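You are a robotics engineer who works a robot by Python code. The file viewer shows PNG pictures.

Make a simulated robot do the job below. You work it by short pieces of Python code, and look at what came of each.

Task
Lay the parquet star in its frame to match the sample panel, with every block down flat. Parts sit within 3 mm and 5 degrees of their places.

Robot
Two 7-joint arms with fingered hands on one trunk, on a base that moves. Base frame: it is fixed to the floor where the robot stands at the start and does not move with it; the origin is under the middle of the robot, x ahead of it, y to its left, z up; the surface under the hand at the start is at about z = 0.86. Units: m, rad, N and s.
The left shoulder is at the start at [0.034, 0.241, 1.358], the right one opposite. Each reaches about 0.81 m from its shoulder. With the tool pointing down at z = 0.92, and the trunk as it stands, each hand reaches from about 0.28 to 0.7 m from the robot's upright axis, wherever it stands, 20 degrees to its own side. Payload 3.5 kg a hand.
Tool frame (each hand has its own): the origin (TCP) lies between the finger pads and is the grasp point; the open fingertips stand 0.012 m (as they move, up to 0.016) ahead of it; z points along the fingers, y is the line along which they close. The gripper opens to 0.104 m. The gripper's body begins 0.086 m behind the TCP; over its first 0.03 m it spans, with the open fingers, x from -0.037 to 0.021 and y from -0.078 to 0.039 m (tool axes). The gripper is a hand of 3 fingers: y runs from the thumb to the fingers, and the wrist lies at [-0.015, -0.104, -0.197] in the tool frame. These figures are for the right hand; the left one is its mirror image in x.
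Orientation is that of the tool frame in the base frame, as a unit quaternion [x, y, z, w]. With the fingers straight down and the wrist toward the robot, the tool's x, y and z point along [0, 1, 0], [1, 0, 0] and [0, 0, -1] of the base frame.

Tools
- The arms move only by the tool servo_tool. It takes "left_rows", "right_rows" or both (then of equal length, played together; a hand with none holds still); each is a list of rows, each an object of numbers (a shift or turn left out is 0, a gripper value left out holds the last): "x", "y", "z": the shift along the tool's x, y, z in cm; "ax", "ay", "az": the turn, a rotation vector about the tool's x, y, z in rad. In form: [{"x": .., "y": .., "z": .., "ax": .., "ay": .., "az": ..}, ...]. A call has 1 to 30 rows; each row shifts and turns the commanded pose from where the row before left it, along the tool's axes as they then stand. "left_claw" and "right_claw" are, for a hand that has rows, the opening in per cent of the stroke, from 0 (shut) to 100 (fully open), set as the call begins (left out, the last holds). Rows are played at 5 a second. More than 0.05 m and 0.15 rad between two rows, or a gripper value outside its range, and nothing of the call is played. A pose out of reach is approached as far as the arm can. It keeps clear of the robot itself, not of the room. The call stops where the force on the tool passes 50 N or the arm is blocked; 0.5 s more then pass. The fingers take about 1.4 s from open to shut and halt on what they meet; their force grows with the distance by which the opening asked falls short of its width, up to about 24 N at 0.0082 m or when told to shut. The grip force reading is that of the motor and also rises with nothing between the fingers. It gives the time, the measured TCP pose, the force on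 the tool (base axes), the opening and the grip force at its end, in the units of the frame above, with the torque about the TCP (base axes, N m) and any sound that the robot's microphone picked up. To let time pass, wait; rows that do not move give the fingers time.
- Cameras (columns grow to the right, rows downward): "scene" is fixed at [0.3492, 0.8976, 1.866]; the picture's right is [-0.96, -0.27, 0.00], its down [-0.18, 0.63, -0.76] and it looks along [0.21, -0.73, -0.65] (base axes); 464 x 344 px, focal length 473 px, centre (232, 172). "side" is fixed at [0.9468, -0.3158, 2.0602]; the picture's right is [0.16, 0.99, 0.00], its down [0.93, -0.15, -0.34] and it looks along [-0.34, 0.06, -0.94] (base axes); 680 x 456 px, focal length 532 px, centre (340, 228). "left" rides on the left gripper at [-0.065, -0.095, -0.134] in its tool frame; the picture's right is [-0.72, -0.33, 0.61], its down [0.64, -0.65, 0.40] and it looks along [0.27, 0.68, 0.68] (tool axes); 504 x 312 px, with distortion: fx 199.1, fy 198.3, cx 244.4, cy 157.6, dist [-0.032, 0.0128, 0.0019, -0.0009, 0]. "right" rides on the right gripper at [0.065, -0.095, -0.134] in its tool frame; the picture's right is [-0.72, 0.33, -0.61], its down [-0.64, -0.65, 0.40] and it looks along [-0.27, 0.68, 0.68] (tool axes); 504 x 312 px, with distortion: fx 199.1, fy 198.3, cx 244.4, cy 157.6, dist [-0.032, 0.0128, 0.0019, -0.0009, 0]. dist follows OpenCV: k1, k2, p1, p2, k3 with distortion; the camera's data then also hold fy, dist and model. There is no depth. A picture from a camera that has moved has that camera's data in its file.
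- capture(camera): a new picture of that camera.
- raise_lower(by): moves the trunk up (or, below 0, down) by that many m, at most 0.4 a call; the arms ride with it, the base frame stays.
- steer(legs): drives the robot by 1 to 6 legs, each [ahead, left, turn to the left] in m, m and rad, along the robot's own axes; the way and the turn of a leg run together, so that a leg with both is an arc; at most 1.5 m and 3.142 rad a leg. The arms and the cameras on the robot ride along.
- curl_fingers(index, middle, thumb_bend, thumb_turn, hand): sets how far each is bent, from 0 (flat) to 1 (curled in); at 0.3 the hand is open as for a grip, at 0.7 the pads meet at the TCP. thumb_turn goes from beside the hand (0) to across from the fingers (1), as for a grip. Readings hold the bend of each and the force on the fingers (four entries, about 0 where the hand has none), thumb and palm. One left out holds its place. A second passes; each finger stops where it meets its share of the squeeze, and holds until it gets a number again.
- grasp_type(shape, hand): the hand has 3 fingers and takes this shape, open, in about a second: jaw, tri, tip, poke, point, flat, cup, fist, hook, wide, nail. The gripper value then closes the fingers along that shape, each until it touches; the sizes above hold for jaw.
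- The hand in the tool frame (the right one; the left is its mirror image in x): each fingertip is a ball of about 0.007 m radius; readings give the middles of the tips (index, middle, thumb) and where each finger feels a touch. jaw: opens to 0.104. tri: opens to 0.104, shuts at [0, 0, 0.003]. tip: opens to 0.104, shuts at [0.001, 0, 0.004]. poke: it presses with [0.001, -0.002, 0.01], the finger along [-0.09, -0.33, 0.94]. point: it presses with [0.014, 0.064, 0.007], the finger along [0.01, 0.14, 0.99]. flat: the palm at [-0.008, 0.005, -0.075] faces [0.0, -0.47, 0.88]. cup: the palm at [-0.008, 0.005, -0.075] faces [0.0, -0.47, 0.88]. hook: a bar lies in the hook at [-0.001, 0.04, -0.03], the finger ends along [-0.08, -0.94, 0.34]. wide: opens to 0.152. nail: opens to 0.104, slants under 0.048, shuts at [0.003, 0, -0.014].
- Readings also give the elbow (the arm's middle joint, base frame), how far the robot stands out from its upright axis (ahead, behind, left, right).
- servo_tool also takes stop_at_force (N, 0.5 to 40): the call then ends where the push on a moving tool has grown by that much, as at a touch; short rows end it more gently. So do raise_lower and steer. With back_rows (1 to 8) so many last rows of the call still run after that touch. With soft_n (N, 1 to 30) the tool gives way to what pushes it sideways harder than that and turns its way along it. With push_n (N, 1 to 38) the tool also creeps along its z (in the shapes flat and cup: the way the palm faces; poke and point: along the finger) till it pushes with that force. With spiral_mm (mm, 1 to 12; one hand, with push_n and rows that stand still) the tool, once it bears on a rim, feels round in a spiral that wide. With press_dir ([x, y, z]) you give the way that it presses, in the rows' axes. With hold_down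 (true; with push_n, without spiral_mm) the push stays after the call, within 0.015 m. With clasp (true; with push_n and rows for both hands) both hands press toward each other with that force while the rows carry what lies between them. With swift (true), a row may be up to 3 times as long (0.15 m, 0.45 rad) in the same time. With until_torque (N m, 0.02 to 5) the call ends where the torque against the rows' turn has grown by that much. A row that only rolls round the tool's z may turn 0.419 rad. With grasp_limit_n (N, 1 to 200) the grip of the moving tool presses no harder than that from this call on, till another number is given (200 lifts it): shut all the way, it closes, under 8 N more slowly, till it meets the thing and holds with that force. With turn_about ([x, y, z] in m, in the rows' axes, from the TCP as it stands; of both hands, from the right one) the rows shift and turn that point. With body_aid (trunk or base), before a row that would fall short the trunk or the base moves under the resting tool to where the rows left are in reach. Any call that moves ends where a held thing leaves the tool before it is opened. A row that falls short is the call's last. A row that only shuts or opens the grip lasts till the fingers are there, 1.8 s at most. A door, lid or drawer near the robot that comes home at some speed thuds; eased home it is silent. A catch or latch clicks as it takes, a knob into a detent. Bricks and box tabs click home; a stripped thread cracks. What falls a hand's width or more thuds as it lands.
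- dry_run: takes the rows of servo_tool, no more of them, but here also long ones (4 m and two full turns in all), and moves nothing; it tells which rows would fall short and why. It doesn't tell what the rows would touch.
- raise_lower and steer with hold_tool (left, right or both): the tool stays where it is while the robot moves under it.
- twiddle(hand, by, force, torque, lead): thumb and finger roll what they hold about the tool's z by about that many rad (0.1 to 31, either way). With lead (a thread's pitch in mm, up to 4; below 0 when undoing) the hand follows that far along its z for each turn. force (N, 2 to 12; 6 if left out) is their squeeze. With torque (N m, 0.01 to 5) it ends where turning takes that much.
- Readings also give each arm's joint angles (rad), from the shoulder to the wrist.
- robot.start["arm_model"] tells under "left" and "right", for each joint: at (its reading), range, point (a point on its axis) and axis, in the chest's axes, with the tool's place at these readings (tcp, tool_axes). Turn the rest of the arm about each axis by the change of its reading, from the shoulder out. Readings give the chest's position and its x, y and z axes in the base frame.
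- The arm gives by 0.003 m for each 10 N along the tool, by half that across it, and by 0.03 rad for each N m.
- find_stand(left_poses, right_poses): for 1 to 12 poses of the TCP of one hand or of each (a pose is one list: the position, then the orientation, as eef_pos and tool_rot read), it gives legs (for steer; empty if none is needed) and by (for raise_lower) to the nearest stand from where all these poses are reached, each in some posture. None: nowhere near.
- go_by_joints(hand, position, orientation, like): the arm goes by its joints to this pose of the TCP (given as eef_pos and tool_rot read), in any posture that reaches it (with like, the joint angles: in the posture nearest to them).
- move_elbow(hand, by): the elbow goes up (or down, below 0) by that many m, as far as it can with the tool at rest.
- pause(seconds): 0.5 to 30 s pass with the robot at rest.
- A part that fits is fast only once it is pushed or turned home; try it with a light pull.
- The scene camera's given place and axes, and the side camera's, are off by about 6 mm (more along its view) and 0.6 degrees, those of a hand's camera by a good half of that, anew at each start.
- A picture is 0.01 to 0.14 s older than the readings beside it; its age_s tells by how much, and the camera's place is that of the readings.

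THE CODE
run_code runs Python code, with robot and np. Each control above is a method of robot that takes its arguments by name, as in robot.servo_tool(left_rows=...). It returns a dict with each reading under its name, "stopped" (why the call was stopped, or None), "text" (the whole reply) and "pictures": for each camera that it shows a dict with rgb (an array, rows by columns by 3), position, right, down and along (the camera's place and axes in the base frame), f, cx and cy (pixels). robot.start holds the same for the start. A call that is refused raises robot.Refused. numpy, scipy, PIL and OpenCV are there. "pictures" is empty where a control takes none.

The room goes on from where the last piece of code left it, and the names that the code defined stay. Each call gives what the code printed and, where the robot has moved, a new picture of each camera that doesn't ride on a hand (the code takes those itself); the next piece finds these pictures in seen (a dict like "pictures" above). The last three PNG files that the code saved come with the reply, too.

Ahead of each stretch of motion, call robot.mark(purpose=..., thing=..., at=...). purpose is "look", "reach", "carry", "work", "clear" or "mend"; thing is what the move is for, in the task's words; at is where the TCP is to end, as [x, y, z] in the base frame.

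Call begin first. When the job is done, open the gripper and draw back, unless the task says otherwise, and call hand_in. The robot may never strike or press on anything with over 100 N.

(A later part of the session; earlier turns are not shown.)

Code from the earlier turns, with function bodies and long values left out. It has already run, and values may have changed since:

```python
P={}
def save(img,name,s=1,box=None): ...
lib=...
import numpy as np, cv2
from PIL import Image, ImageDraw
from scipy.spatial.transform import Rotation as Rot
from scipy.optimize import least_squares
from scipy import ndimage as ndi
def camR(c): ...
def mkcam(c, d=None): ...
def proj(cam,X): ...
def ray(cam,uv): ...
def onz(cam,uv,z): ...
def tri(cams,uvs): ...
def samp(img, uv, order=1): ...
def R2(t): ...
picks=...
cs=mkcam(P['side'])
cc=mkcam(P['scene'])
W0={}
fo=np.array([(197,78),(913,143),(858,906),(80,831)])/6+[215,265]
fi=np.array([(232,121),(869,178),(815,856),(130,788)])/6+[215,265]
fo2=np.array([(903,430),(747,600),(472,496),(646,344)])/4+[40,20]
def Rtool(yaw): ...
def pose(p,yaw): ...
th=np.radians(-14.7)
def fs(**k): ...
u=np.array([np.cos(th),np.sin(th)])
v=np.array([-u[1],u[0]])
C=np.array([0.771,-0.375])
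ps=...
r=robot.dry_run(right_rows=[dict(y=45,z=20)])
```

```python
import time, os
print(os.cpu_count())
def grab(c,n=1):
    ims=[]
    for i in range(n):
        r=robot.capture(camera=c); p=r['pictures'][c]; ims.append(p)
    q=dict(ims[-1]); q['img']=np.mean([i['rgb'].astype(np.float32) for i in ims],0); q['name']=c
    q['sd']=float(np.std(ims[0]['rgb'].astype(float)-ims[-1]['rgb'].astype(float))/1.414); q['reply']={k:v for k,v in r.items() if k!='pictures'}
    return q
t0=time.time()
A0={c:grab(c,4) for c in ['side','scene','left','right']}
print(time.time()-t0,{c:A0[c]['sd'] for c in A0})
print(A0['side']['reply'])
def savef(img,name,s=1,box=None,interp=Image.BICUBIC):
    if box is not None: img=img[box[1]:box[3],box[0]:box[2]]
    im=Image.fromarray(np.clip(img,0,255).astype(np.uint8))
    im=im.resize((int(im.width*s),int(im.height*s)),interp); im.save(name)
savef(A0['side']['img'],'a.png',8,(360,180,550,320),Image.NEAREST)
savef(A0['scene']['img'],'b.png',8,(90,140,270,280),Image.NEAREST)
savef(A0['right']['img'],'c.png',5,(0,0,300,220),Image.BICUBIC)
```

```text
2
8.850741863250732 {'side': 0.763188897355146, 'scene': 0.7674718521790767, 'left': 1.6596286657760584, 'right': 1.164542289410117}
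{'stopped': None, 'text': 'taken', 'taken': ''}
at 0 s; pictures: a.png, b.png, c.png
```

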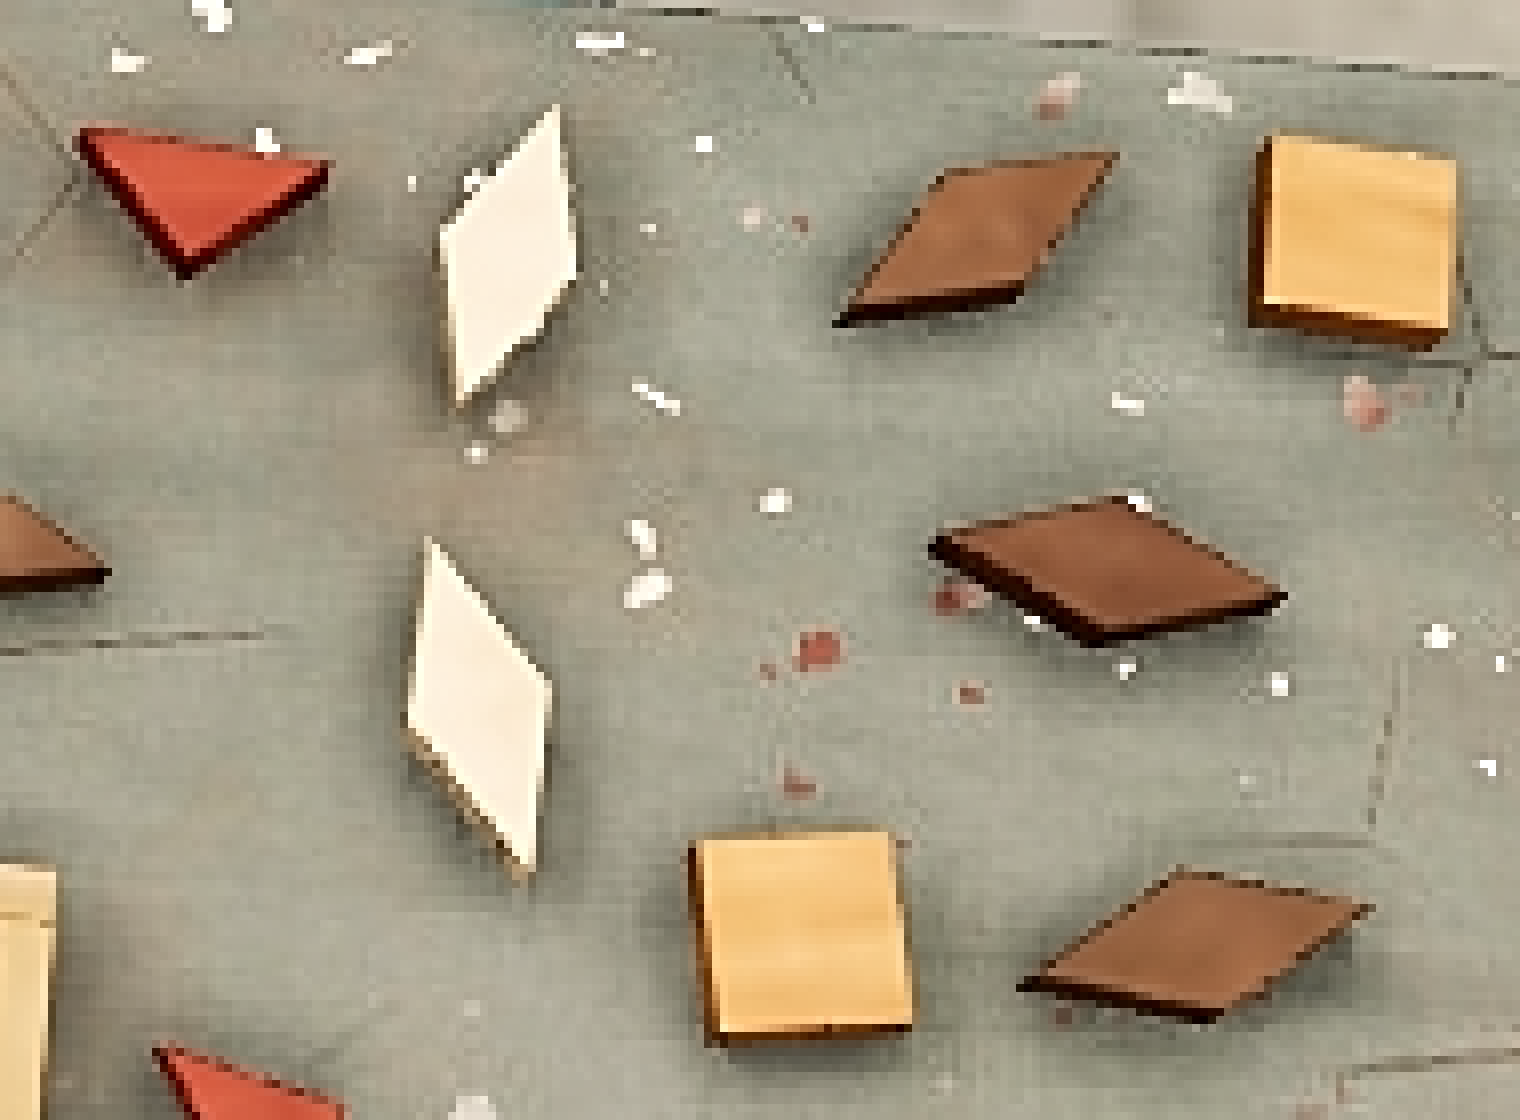

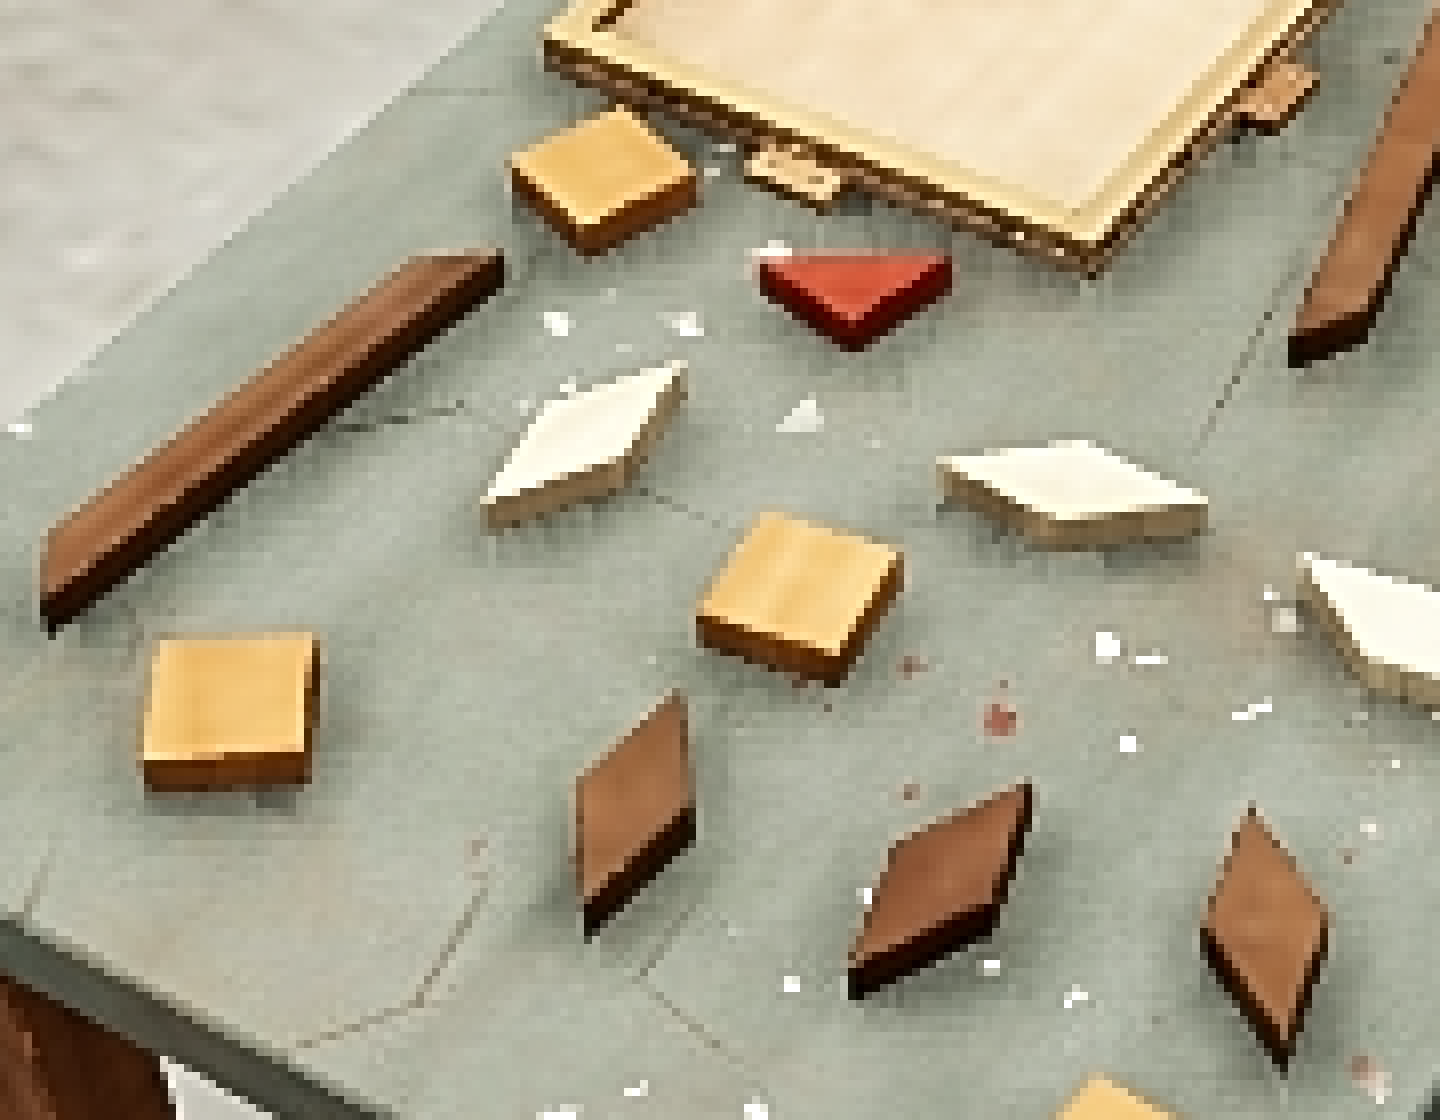

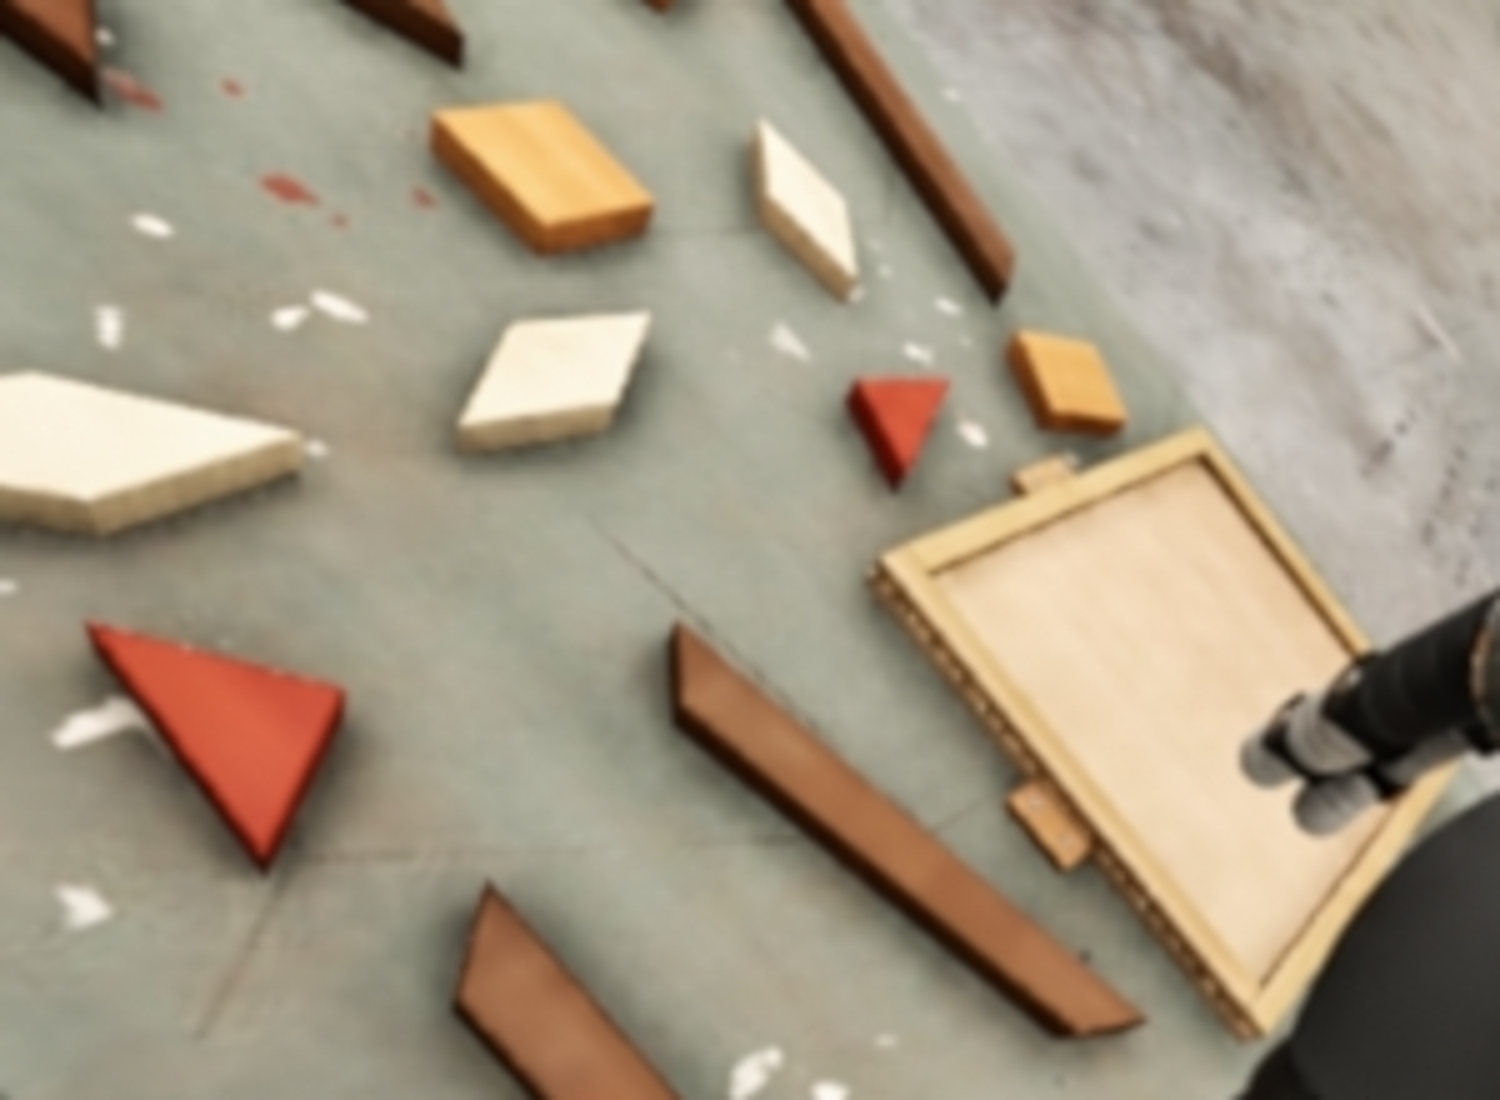

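```python
lib2 = r'''
from scipy.special import ndtr
S2_=np.sqrt(2)
def shape(kind,G):
    # CCW polygon about the reference point
    if kind=='Q':
        a=G['aq']/2; return np.array([[a,-a],[a,a],[-a,a],[-a,-a]])
    if kind in 'LD':
        a=G['ad']; l=a*np.cos(np.pi/8); s=a*np.sin(np.pi/8); return np.array([[l,0],[0,s],[-l,0],[0,-s]])
    if kind=='T':   # apex along +x, origin at the incentre
        a=G['at']; hh=a/S2_; r=a*(1-1/S2_); return np.array([[hh-r,0],[-r,hh],[-r,-hh]])
    if kind=='S':   # short side toward +x, origin mid-width
        L=G['Ls']/2; w=G['ws']; return np.array([[w/2,-(L-w)],[w/2,L-w],[-w/2,L],[-w/2,-L]])
def poly(kind,ps,G): return shape(kind,G)@R2(ps[2]).T+np.asarray(ps[:2])
PSF={'side':(0.45,1.2,0.6),'scene':(0.45,1.2,0.6),'left':(1.2,3,0.),'right':(1.0,3,0.)}
def esf(s,psf):
    a,b,k=psf
    return (1+k)*ndtr(s/a)-k*ndtr(s/b) if k else ndtr(s/a)
def meas_seg(img,cam,a,b,n3,down,psf,R=1.5,inpoly=None,mask=None,wfree=True,kside=0.55,m=None):
    # a,b: 3D ends on a top edge; n3: outward normal; down: vector from top to bottom edge
    mid=(a+b)/2
    if ((mid-cam['p'])@cam['R'][2])<0.03: return None
    Y=(mid-cam['p'])@cam['R'].T
    if (Y[0]**2+Y[1]**2)/Y[2]**2>2.6: return None
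    pa,pb,pm,pn,pd=proj(cam,np.array([a,b,mid,mid+n3*0.001,mid+down]))
    L=np.linalg.norm(pb-pa)
    if L<2.5: return None
    t=(pb-pa)/L; n=np.array([-t[1],t[0]])
    if n@(pn-pm)<0: n=-n
    w=n@(pd-pm); sh=t@(pd-pm)
    if w<0.15: w=0.; sh=0.
    if m is None: m=2.0*psf[0]+1.6
    m=m+R*0.6
    cs=np.array([pa-n*m,pb-n*m,pa+n*(w+m)+t*sh,pb+n*(w+m)+t*sh,pa+n*w+t*sh,pb+n*w+t*sh,pa,pb])
    x0,y0=np.floor(cs.min(0)).astype(int); x1,y1=np.ceil(cs.max(0)).astype(int)
    H,W=img.shape[:2]
    if x0<0 or y0<0 or x1>W or y1>H: return None
    xx,yy=np.meshgrid(np.arange(x0,x1),np.arange(y0,y1)); q=np.stack([xx+0.5,yy+0.5],-1)
    s=(q-pm)@n; al=(q-pm)@t
    if w>0: al=al-sh*np.clip(s/w,0,1)
    ok=(s>-m)&(s<w+m)&(abs(al)<=L/2)
    if inpoly is not None:
        for (p0,nn) in inpoly: ok&=((q-p0)@nn<-(psf[0]*1.5+0.5))|(s>1.0+psf[0])
    if mask is not None:
        n0=ok.sum(); ok&=~mask[y0:y1,x0:x1]
        if ok.sum()<0.7*n0: return None
    s=s[ok]; y=img[y0:y1,x0:x1][ok].astype(float)
    if (s<-psf[0]).sum()<3 or (s>w+psf[0]).sum()<3: return None
    def fit(d1,d2,full=False):
        d1=np.atleast_1d(d1)[:,None]; d2=np.atleast_1d(d2)[:,None]
        e1=esf(s[None]-d1,psf); e2=esf(s[None]-w-d2,psf) if w>0 else e1
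        B=np.stack([1-e1,e1-e2,e2,e2*np.clip(s[None]-w-d2,0,None)/m],-1)
        A=np.einsum('gni,gnj->gij',B,B); r=np.einsum('gni,nc->gic',B,y)
        lam=np.array([-kside,1,0,0.]); A=A+0.02*len(s)/10*np.outer(lam,lam)+np.diag([1e-6,1e-6,1e-6,0.02*len(s)/10])
        c=np.linalg.solve(A,r)
        cost=(y*y).sum()-np.einsum('gic,gic->g',c,r)
        return (cost,c) if full else cost
    g=np.arange(-R,R+1e-6,0.125); c=fit(g,g); i=int(np.argmin(c))
    if i==0 or i==len(g)-1: return None
    def par(g,c,i):
        den=c[i-1]-2*c[i]+c[i+1]; st=g[1]-g[0]
        return g[i]+st*0.5*(c[i-1]-c[i+1])/max(den,1e-9), max(den,1e-9)/st**2/2
    d,cur=par(g,c,i); out=[]
    if wfree and w>2.2*psf[0]+1.2:
        d1=d2=d; gg=np.arange(-1.,1.01,0.125); ok1=ok2=True
        for it in range(3):
            c=fit(d1+gg,d2+0*gg); i=int(np.argmin(c)); ok1=0<i<len(gg)-1
            if ok1: e,cur1=par(gg,c,i); d1+=e
            c=fit(d1+0*gg,d2+gg); i=int(np.argmin(c)); ok2=0<i<len(gg)-1
            if ok2: e,cur2=par(gg,c,i); d2+=e
        cost,col=fit(d1,d2,True); rms=np.sqrt(max(cost[0],0)/(3*len(s)))
        if ok1: out.append(dict(lev=0,pt=pm+n*d1,n=n,sd=np.hypot(0.07,3*rms/np.sqrt(cur1)),rms=rms,col=col[0],t=t,L=L,w=w))
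        if ok2: out.append(dict(lev=1,pt=pd+n*d2,n=n,sd=np.hypot(0.12,3*rms/np.sqrt(cur2)),rms=rms,col=col[0],t=t,L=L,w=w))
    else:
        cost,col=fit(d,d,True); rms=np.sqrt(max(cost[0],0)/(3*len(s)))
        out.append(dict(lev=0,pt=pm+n*d,n=n,sd=np.hypot(0.07 if w==0 else 0.2,3*rms/np.sqrt(cur)),rms=rms,col=col[0],t=t,L=L,w=w))
    return out
def meas_prism(img,cam,V,down,psf,R=1.5,inward=False,mask=None,seglen=0.022,trim=0.005,edges=None,downs=None,**kw):
    # V: n x 3 top polygon, CCW from above. gives measurements with edge index and fraction
    n=len(V); up=-down/np.linalg.norm(down); res=[]
    if np.any((V-cam['p'])@cam['R'][2]<0.02): uv=None
    else: uv=proj(cam,V)
    for i in range(n):
        if edges is not None and i not in edges: continue
        a,b=V[i],V[(i+1)%n]; Le=np.linalg.norm(b-a); n3=np.cross((b-a)/Le,up)*(-1 if inward else 1)
        ip=None
        if not inward and uv is not None:
            ip=[]; c0=uv.mean(0)
            for j in ((i-1)%n,(i+1)%n):
                p0,p1=uv[j],uv[(j+1)%n]; nn=np.array([p0[1]-p1[1],p1[0]-p0[0]]); nn/=np.linalg.norm(nn)+1e-9
                if nn@(c0-p0)>0: nn=-nn
                ip.append((p0,nn))
        k=max(1,int(round((Le-2*trim)/seglen))); fr=np.linspace(trim/Le,1-trim/Le,k+1)
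        for f0,f1 in zip(fr[:-1],fr[1:]):
            o=meas_seg(img,cam,a+(b-a)*f0,a+(b-a)*f1,n3,down if downs is None else downs[i],psf,R,ip,mask,**kw)
            for q in (o or []):
                q['i']=i; q['f']=(f0+f1)/2; res.append(q)
    return res
def overlay(img,cam,prisms,name,s=4,box=None,meas=None):
    H,W=img.shape[:2]
    if box is None: box=(0,0,W,H)
    box=(max(0,int(box[0])),max(0,int(box[1])),min(W,int(box[2])),min(H,int(box[3])))
    im=Image.fromarray(np.clip(img[box[1]:box[3],box[0]:box[2]],0,255).astype(np.uint8)); im=im.resize((int(im.width*s),int(im.height*s)),Image.BICUBIC)
    d=ImageDraw.Draw(im); o=np.array(box[:2])
    for pr in prisms:
        V=pr[0]; col=pr[1]
        for i in range(len(V)):
            X=V[i]+np.linspace(0,1,8)[:,None]*(V[(i+1)%len(V)]-V[i]); Y=(X-cam['p'])@cam['R'].T
            if np.any(Y[:,2]<0.02) or np.any((Y[:,0]**2+Y[:,1]**2)/Y[:,2]**2>3): continue
            d.line([tuple(p) for p in (proj(cam,X)-o)*s],fill=col,width=1)
    for q in (meas or []):
        p=(q['pt']-o)*s; r=2
        d.ellipse([p[0]-r,p[1]-r,p[0]+r,p[1]+r],fill=(255,0,255) if q.get('bad') else ((0,0,255) if q['lev']==0 else (0,200,0)))
    if name: im.save(name)
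    return im
'''
open('lib2.py','w').write(lib2); exec(lib2)
G=dict(aq=0.055,ad=0.055,at=0.054,Ls=0.240,ws=0.024,h=0.015,zt=0.862,fx=0.773,fy=-0.374,fth=th,Fo=0.273,Fi=0.2425,zr=0.880,zf=0.872)
def fitpoly(kind,X):
    S=shape(kind,G); 
    ar=np.sum(X[:,0]*np.roll(X[:,1],-1)-X[:,1]*np.roll(X[:,0],-1))
    if ar<0: X=X[::-1]
    best=None
    for k in range(len(X)):
        Y=np.roll(X,k,0); a=S-S.mean(0); b=Y-Y.mean(0)
        t=np.arctan2((a[:,0]*b[:,1]-a[:,1]*b[:,0]).sum(),(a*b).sum()); p=Y.mean(0)-R2(t)@S.mean(0)
        e=np.abs(S@R2(t).T+p-Y).max()
        if best is None or e<best[0]: best=(e,np.array([p[0],p[1],t]))
    return best[1]
B={k:fitpoly(k[0],X) for k,X in W0.items()}
def top3(k,ps,G,z=None):
    X=poly(k[0],ps,G); return np.c_[X,np.full(len(X),(G['zt']+G['h']) if z is None else z)]
def frame3(G,which):
    a=G[which]/2; X=np.array([[a,-a],[a,a],[-a,a],[-a,-a]])@R2(G['fth']).T+[G['fx'],G['fy']]
    return np.c_[X,np.full(4,G['zr'])]
CD={c:np.zeros(6) for c in A0}
def prisms(): return [(top3(k,B[k],G),(0,255,255)) for k in B]+[(frame3(G,'Fo'),(0,0,255)),(frame3(G,'Fi'),(0,0,255))]
overlay(A0['scene']['img'],mkcam(A0['scene']),prisms(),'a.png',4,(80,70,380,320))
overlay(A0['right']['img'],mkcam(A0['right']),prisms(),'b.png',4,(0,0,320,312))
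overlay(A0['left']['img'],mkcam(A0['left']),prisms(),'c.png',4,(200,0,504,240))
```

```text
at 0 s; pictures: a.png, b.png, c.png
```

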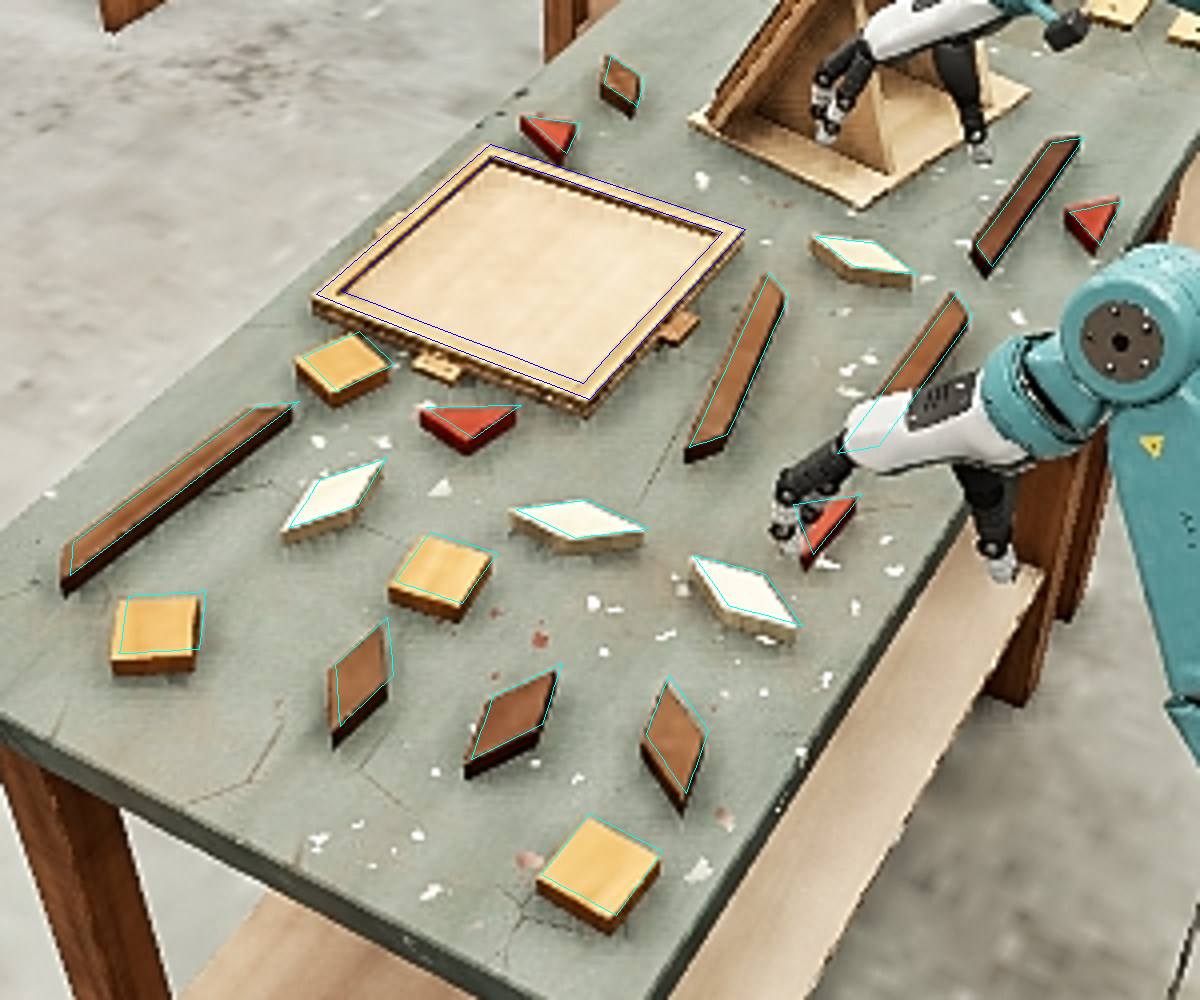

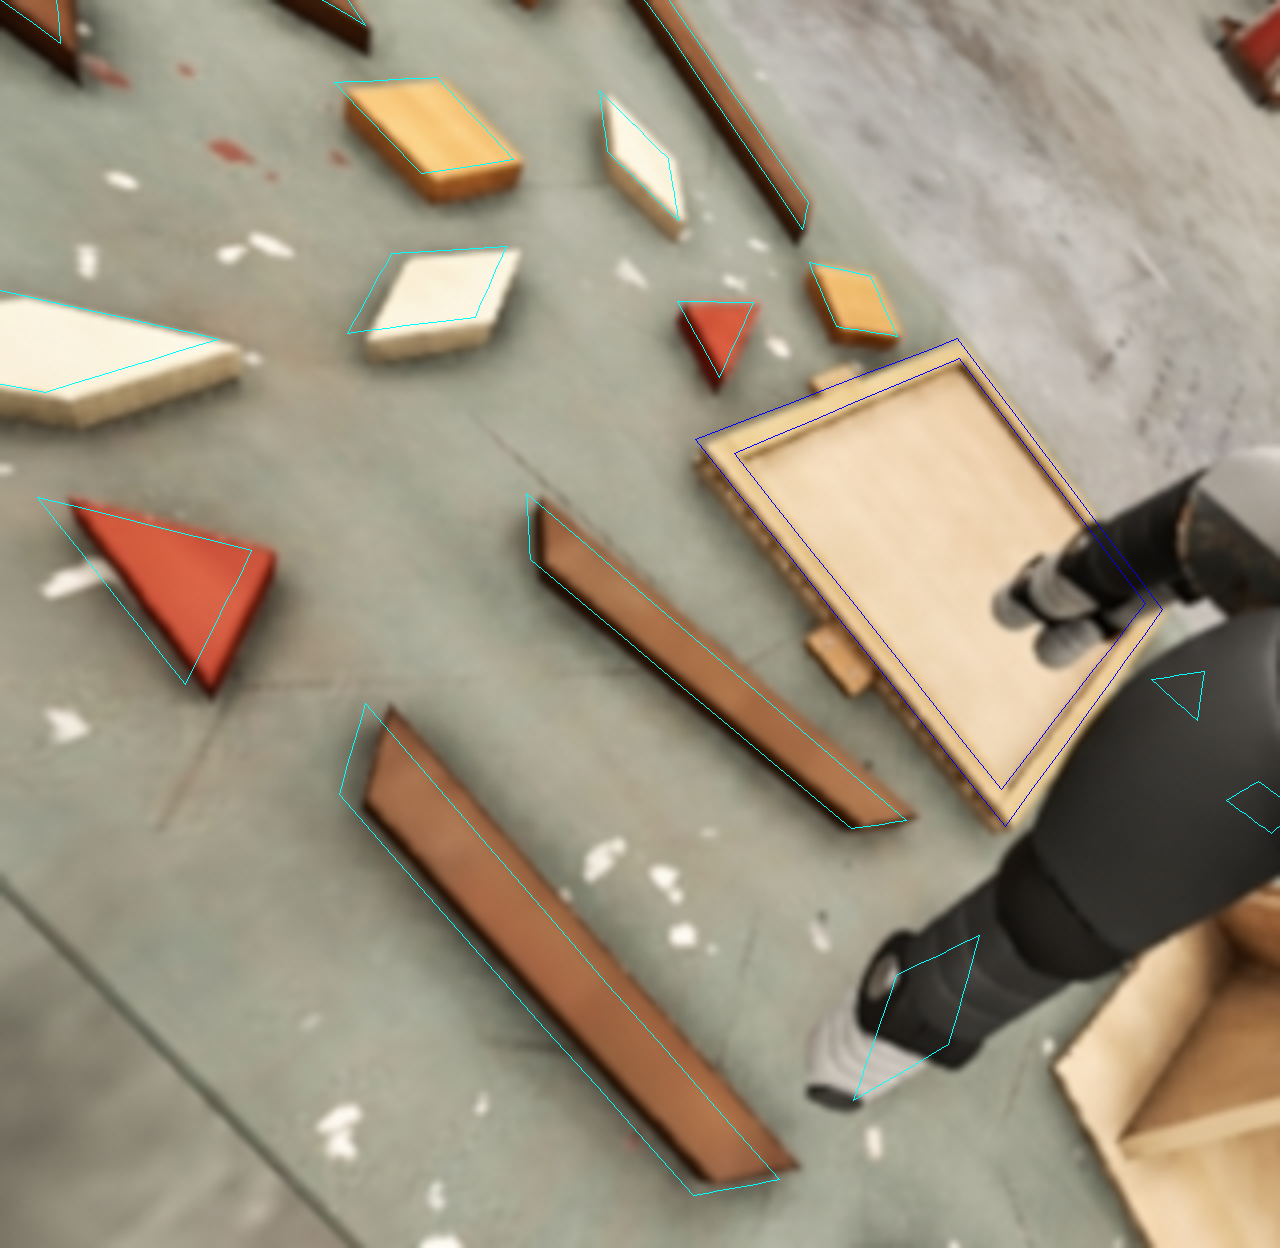

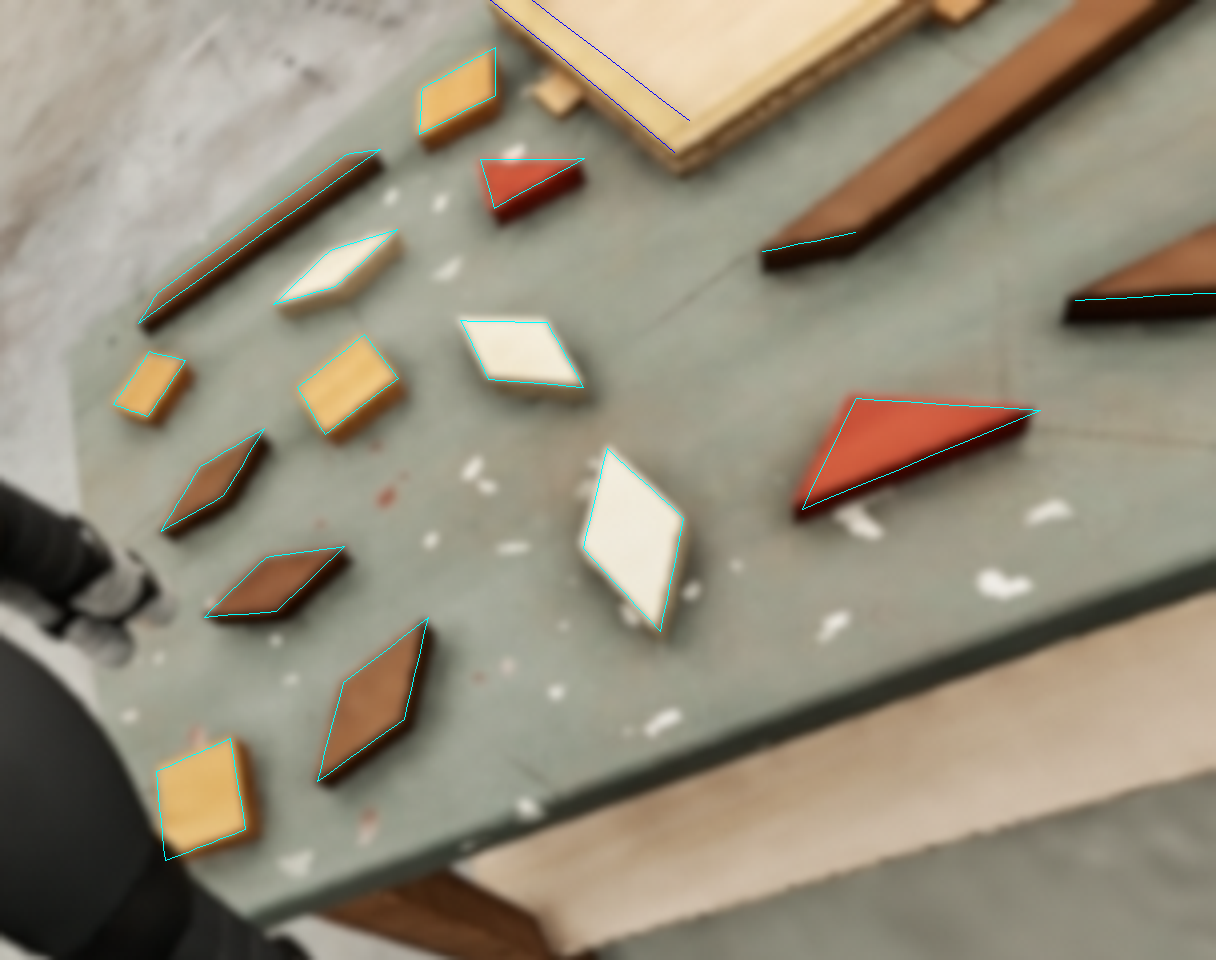

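```python
lib3 = r'''
class World:
    def __init__(s,G):
        s.G=dict(G); s.I={}; s.V=[]; s.CD={c:np.zeros(6) for c in ('side','scene','left','right')}
        s.G0=dict(G); s.Gs={k:0.01 for k in G}; s.Gs['fth']=0.1
    # instance: dict(kind, ps, base)
    def verts(s,iid,G=None,ps=None):
        G=G or s.G
        if iid in('Fo','Fi'):
            V=frame3(G,iid); return V,np.array([0,0,(G['zt'] if iid=='Fo' else G['zf'])-G['zr']])
        o=s.I[iid]; X=poly(o['kind'],o['ps'] if ps is None else ps,G)
        return np.c_[X,np.full(len(X),G[o['base']]+G['h'])],np.array([0,0,-G['h']])
    def cam(s,v,d=0): return mkcam(v['pic'],s.CD[v['name']]+v['d']+d)
    def add_view(s,pic,ids,mask=None,vs=None):
        hand=pic['name'] in('left','right')
        v=dict(pic=pic,name=pic['name'],ids=list(ids),mask=mask,d=np.zeros(6),M={},pts=[],
               vs=np.array(vs if vs is not None else ([3e-4]*3+[1.5e-3]*3 if hand else [1e-6]*6)))
        s.V.append(v); return v
    def measure(s,v,R=1.5,ids=None,**kw):
        cam=s.cam(v)
        for iid in (ids or v['ids']):
            V,dn=s.verts(iid)
            fr=iid in('Fo','Fi')
            m=meas_prism(v['pic']['img'],cam,V,dn,PSF[v['name']],R,inward=iid=='Fi',mask=v['mask'],trim=0.012 if fr else 0.005,seglen=0.03 if (fr or iid[0]=='S') else 0.022,edges=v.get('edges',{}).get(iid),**kw)
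            if iid=='Fo': m=[q for q in m if abs(q['f']-0.5)>0.12 and q['w']==0 or (q['lev']==0 and q['w']>4 and abs(q['f']-0.5)>0.12)]
            v['M'][iid]=m
    def pts3(s,iid,m,G=None,ps=None):
        V,dn=s.verts(iid,G,ps); i,f,l=m
        return V[i]*(1-f)[:,None]+V[(i+1)%len(V)]*f[:,None]+l[:,None]*dn
    def solve(s,views=None,fix=(),iters=4,freecam=True,freeG=None,insts=None,cau=2.0,verbose=False):
        views=s.V if views is None else views
        Gk=[k for k in (s.G if freeG is None else freeG) if k not in fix]
        idx={}; n=0
        for k in Gk: idx['G',k]=n; n+=1
        if freecam:
            for c in s.CD: idx['C',c]=n; n+=6
        for v in views:
            for iid,m in v['M'].items():
                if m and iid in s.I and ('I',iid) not in idx and (insts is None or iid in insts): idx['I',iid]=n; n+=3
        for j,v in enumerate(views): idx['V',j]=n; n+=6
        for it in range(iters):
            H=np.zeros((n,n)); g=np.zeros(n); allr=[]
            for j,v in enumerate(views):
                cam=s.cam(v); cams=[s.cam(v,1e-5*np.eye(6)[k]) for k in range(6)]; vr=[]
                for iid,M in v['M'].items():
                    if not M: continue
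                    m=(np.array([q['i'] for q in M]),np.array([q['f'] for q in M]),np.array([q['lev'] for q in M]))
                    N=np.array([q['n'] for q in M]); pt=np.array([q['pt'] for q in M]); sd=np.array([q['sd'] for q in M])
                    X=s.pts3(iid,m); res=lambda c,X:((proj(c,X)-pt)*N).sum(1)
                    r=res(cam,X); JX=np.stack([(res(cam,X+1e-5*np.eye(3)[k])-r)/1e-5 for k in range(3)],1)
                    Jc=[(res(c,X)-r)/1e-5 for c in cams]
                    cols=list(range(idx['V',j],idx['V',j]+6)); J=list(Jc)
                    if freecam: cols+=list(range(idx['C',v['name']],idx['C',v['name']]+6)); J+=Jc
                    if ('I',iid) in idx:
                        for k in range(3):
                            J.append((JX*(s.pts3(iid,m,ps=s.I[iid]['ps']+1e-5*np.eye(3)[k])-X)).sum(1)/1e-5); cols.append(idx['I',iid]+k)
                    rel=('fx','fy','fth',iid,'zr','zf','zt') if iid in('Fo','Fi') else ('h',s.I[iid]['base'])+{'Q':('aq',),'L':('ad',),'D':('ad',),'T':('at',),'S':('Ls','ws')}[s.I[iid]['kind']]
                    for k in rel:
                        if ('G',k) in idx:
                            G2=dict(s.G); G2[k]+=1e-5
                            J.append((JX*(s.pts3(iid,m,G=G2)-X)).sum(1)/1e-5); cols.append(idx['G',k])
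                    J=np.array(J).T; z=r/sd; w=1/(1+(z/cau)**2)/sd**2*v.get('wt',1.0)
                    for q,a,b in zip(M,r,z): q['r']=a; q['bad']=abs(b)>3.5
                    H[np.ix_(cols,cols)]+=J.T@(J*w[:,None]); g[cols]+=J.T@(w*r); vr+=list(r)
                v['mad']=float(np.median(np.abs(vr))) if vr else None; v['n']=len(vr)
                i0=idx['V',j]; H[i0:i0+6,i0:i0+6]+=np.diag(1/v['vs']**2); g[i0:i0+6]+=v['d']/v['vs']**2
            for k in Gk: i=idx['G',k]; H[i,i]+=1/s.Gs[k]**2; g[i]+=(s.G[k]-s.G0[k])/s.Gs[k]**2
            if freecam:
                for c in s.CD:
                    sg=np.array([.004,.004,.007,.007,.007,.007])*(1 if c in('side','scene') else 0.55); i=idx['C',c]
                    H[i:i+6,i:i+6]+=np.diag(1/sg**2); g[i:i+6]+=s.CD[c]/sg**2
            for (t,k),i in idx.items():
                if t=='I': H[i:i+3,i:i+3]+=np.diag([1/0.003**2,1/0.003**2,1/0.08**2])
            dx=-np.linalg.solve(H,g)
            for (t,k),i in idx.items():
                if t=='G': s.G[k]+=dx[i]
                elif t=='C': s.CD[k]=s.CD[k]+dx[i:i+6]
                elif t=='I': s.I[k]['ps']=s.I[k]['ps']+dx[i:i+3]
                else: views[k]['d']=views[k]['d']+dx[i:i+6]
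        sd=np.sqrt(np.diag(np.linalg.inv(H)))
        s.sd={k:(sd[i] if t=='G' else sd[i:i+(3 if t=='I' else 6)]) for (t,k),i in idx.items() if t!='V'}
        if verbose:
            print(' '.join('%s=%.2f(%.2f)'%(k,s.G[k]*1000,s.sd[k]*1000) for k in Gk))
            for c in s.CD: print(c,(s.CD[c]*1000).round(1),(s.sd[c]*1000).round(1) if freecam else '')
            print([(v['name'],v['n'],None if v['mad'] is None else round(v['mad'],2)) for v in views[-12:]])
    def show(s,v,name,sc=4,box=None,extra=()):
        return overlay(v['pic']['img'],s.cam(v),[(s.verts(i)[0],(0,255,255)) for i in v['ids']]+list(extra),name,sc,box,[q for m in v['M'].values() for q in m])
def polymask(shape,polys):
    m=np.zeros(shape[:2],np.uint8)
    for p in polys: cv2.fillPoly(m,[np.array(p,np.int32)],1)
    return m>0
'''
open('lib3.py','w').write(lib3); exec(lib3)
W=World(G)
for k in B: W.I[k]=dict(kind=k[0],ps=B[k].copy(),base='zt')
allids=list(B)+['Fo','Fi']
vs=W.add_view(A0['side'],allids,polymask(A0['side']['img'].shape,[[(280,180),(308,180),(308,208),(280,208)]]))
vc=W.add_view(A0['scene'],[k for k in allids if k not in('S2','T2')])
mR=polymask((312,504),[[(196,280),(198,245),(245,212),(262,175),(244,165),(244,140),(300,108),(504,108),(504,312),(400,312),(330,215),(280,245),(240,275)]])
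vr=W.add_view(A0['right'],['Q2','L4','L3','L1','T2','T3','Q4','S3','S2','S4','Fo','Fi'],mR)
vl=W.add_view(A0['left'],['Q2','L4','L3','L1','T2','T3','Q4','S3','S2','S4','Fo','Fi','Q3','D3','D2','D1','Q1'],polymask((312,504),[[(0,100),(200,110),(250,145),(240,175),(243,205),(300,250),(300,312),(0,312)]]))
# first fix of the right and scene camera from picked corners
def pnp(v,pairs):
    X=[];U=[]
    for iid,uv in pairs:
        V=W.verts(iid)[0]; p=proj(W.cam(v),V); X.append(V[np.argmin(np.linalg.norm(p-uv,axis=1))]); U.append(uv)
    X=np.array(X);U=np.array(U)
    r=least_squares(lambda d:np.r_[(proj(W.cam(v,d),X)-U).ravel(),d/0.02],np.zeros(6)); W.CD[v['name']]+=r.x; print(r.x,np.abs(r.fun).max())
pnp(vr,[('T2',np.array([70,498])/4),('T2',np.array([278,552])/4),('S2',np.array([390,708])/4),('S2',np.array([800,1166])/4),('S3',np.array([917,817])/4),('S3',np.array([543,500])/4),('L3',np.array([520,250])/4),('Q2',np.array([347,88])/4),('Fo',np.array([960,342])/4),('L1',np.array([240,347])/4),('T3',np.array([759,303])/4)])
pnp(vc,[('Q3',np.array([117,601])/4+[80,70]),('Q1',np.array([592,816])/4+[80,70]),('Fo',np.array([743,230])/4+[80,70]),('Fo',np.array([312,295])/4+[80,70]),('T1',np.array([1119,198])/4+[80,70]),('L3',np.array([643,531])/4+[80,70]),('D4',np.array([605,56])/4+[80,70])])
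t0=time.time()
for R in (2,1.5,1.0):
    for v in W.V: W.measure(v,R)
    W.solve(verbose=True)
print(time.time()-t0)
W.show(vs,'a.png',4,(220,180,560,430)); W.show(vc,'b.png',4,(80,70,380,320)); W.show(vr,'c.png',4,(0,0,320,312))
```

```text
[-0.0086 -0.0012 -0.0072 -0.0036  0.0101  0.0025] 1.0773539412330848
[-0.0041  0.0052  0.0123  0.0037  0.0047  0.0043] 0.9750067854581062
aq=55.53(0.13) ad=56.17(0.13) at=54.12(0.23) Ls=241.20(0.53) ws=25.27(0.09) h=16.88(0.10) zt=861.51(1.78) fx=773.51(0.76) fy=-375.44(0.75) fth=-254.11(1.49) Fo=274.75(0.49) Fi=244.29(0.45) zr=880.85(1.77) zf=872.00(10.00)
side [-0.5 -2.4 -2.8 -2.5 -0.5 -2.5] [1.3 1.6 2.3 1.1 1.  1.3]
scene [ 5.2 -2.4 10.3  0.3 -1.2  2.8] [1.7 1.5 2.5 0.5 1.1 1. ]
left [-0.2  1.2 -1.6  3.3  0.1 -1.4] [1.3 1.1 1.4 1.7 1.7 1.7]
right [-3.1 -1.4 -4.3 -1.2  1.7  1.6] [1.2 1.  1.4 1.7 1.7 1.7]
[('side', 253, 0.13), ('scene', 244, 0.12), ('right', 150, 0.18), ('left', 125, 0.17)]
aq=55.57(0.12) ad=56.19(0.13) at=54.18(0.21) Ls=241.96(0.54) ws=25.39(0.09) h=17.02(0.10) zt=860.41(1.77) fx=774.88(0.75) fy=-376.44(0.75) fth=-253.71(1.47) Fo=275.32(0.49) Fi=244.97(0.45) zr=879.95(1.76) zf=872.00(10.00)
side [-0.2 -2.3 -4.5 -3.5 -1.2 -2.6] [1.3 1.6 2.3 1.1 0.9 1.3]
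scene [ 4.2 -1.9  9.5  0.5 -1.2  2.5] [1.7 1.5 2.5 0.5 1.1 1. ]
left [ 0.2  0.5 -1.2  2.5 -0.3 -1.5] [1.2 1.1 1.4 1.7 1.6 1.7]
right [-2.5 -1.2 -3.4 -1.   1.7  1.4] [1.2 1.  1.4 1.7 1.7 1.7]
[('side', 261, 0.13), ('scene', 256, 0.1), ('right', 143, 0.14), ('left', 144, 0.19)]
aq=55.66(0.12) ad=56.25(0.13) at=54.29(0.22) Ls=242.44(0.54) ws=25.55(0.09) h=17.05(0.10) zt=859.73(1.77) fx=775.92(0.75) fy=-377.05(0.75) fth=-253.56(1.47) Fo=275.64(0.49) Fi=245.05(0.45) zr=879.31(1.76) zf=872.00(10.00)
side [-1.  -1.3 -5.6 -3.4 -0.9 -2.8] [1.3 1.6 2.3 1.1 0.9 1.3]
scene [ 3.9 -1.4  8.7  0.9 -1.5  2.5] [1.7 1.5 2.5 0.5 1.1 1. ]
left [ 0.2  0.2 -1.1  2.3 -0.3 -1.5] [1.2 1.1 1.4 1.7 1.6 1.7]
right [-2.2 -1.1 -3.  -1.   2.1  1.3] [1.2 1.  1.4 1.7 1.7 1.7]
[('side', 255, 0.14), ('scene', 258, 0.1), ('right', 137, 0.14), ('left', 143, 0.18)]
7.775949001312256
at 0 s; pictures: a.png, b.png, c.png
```

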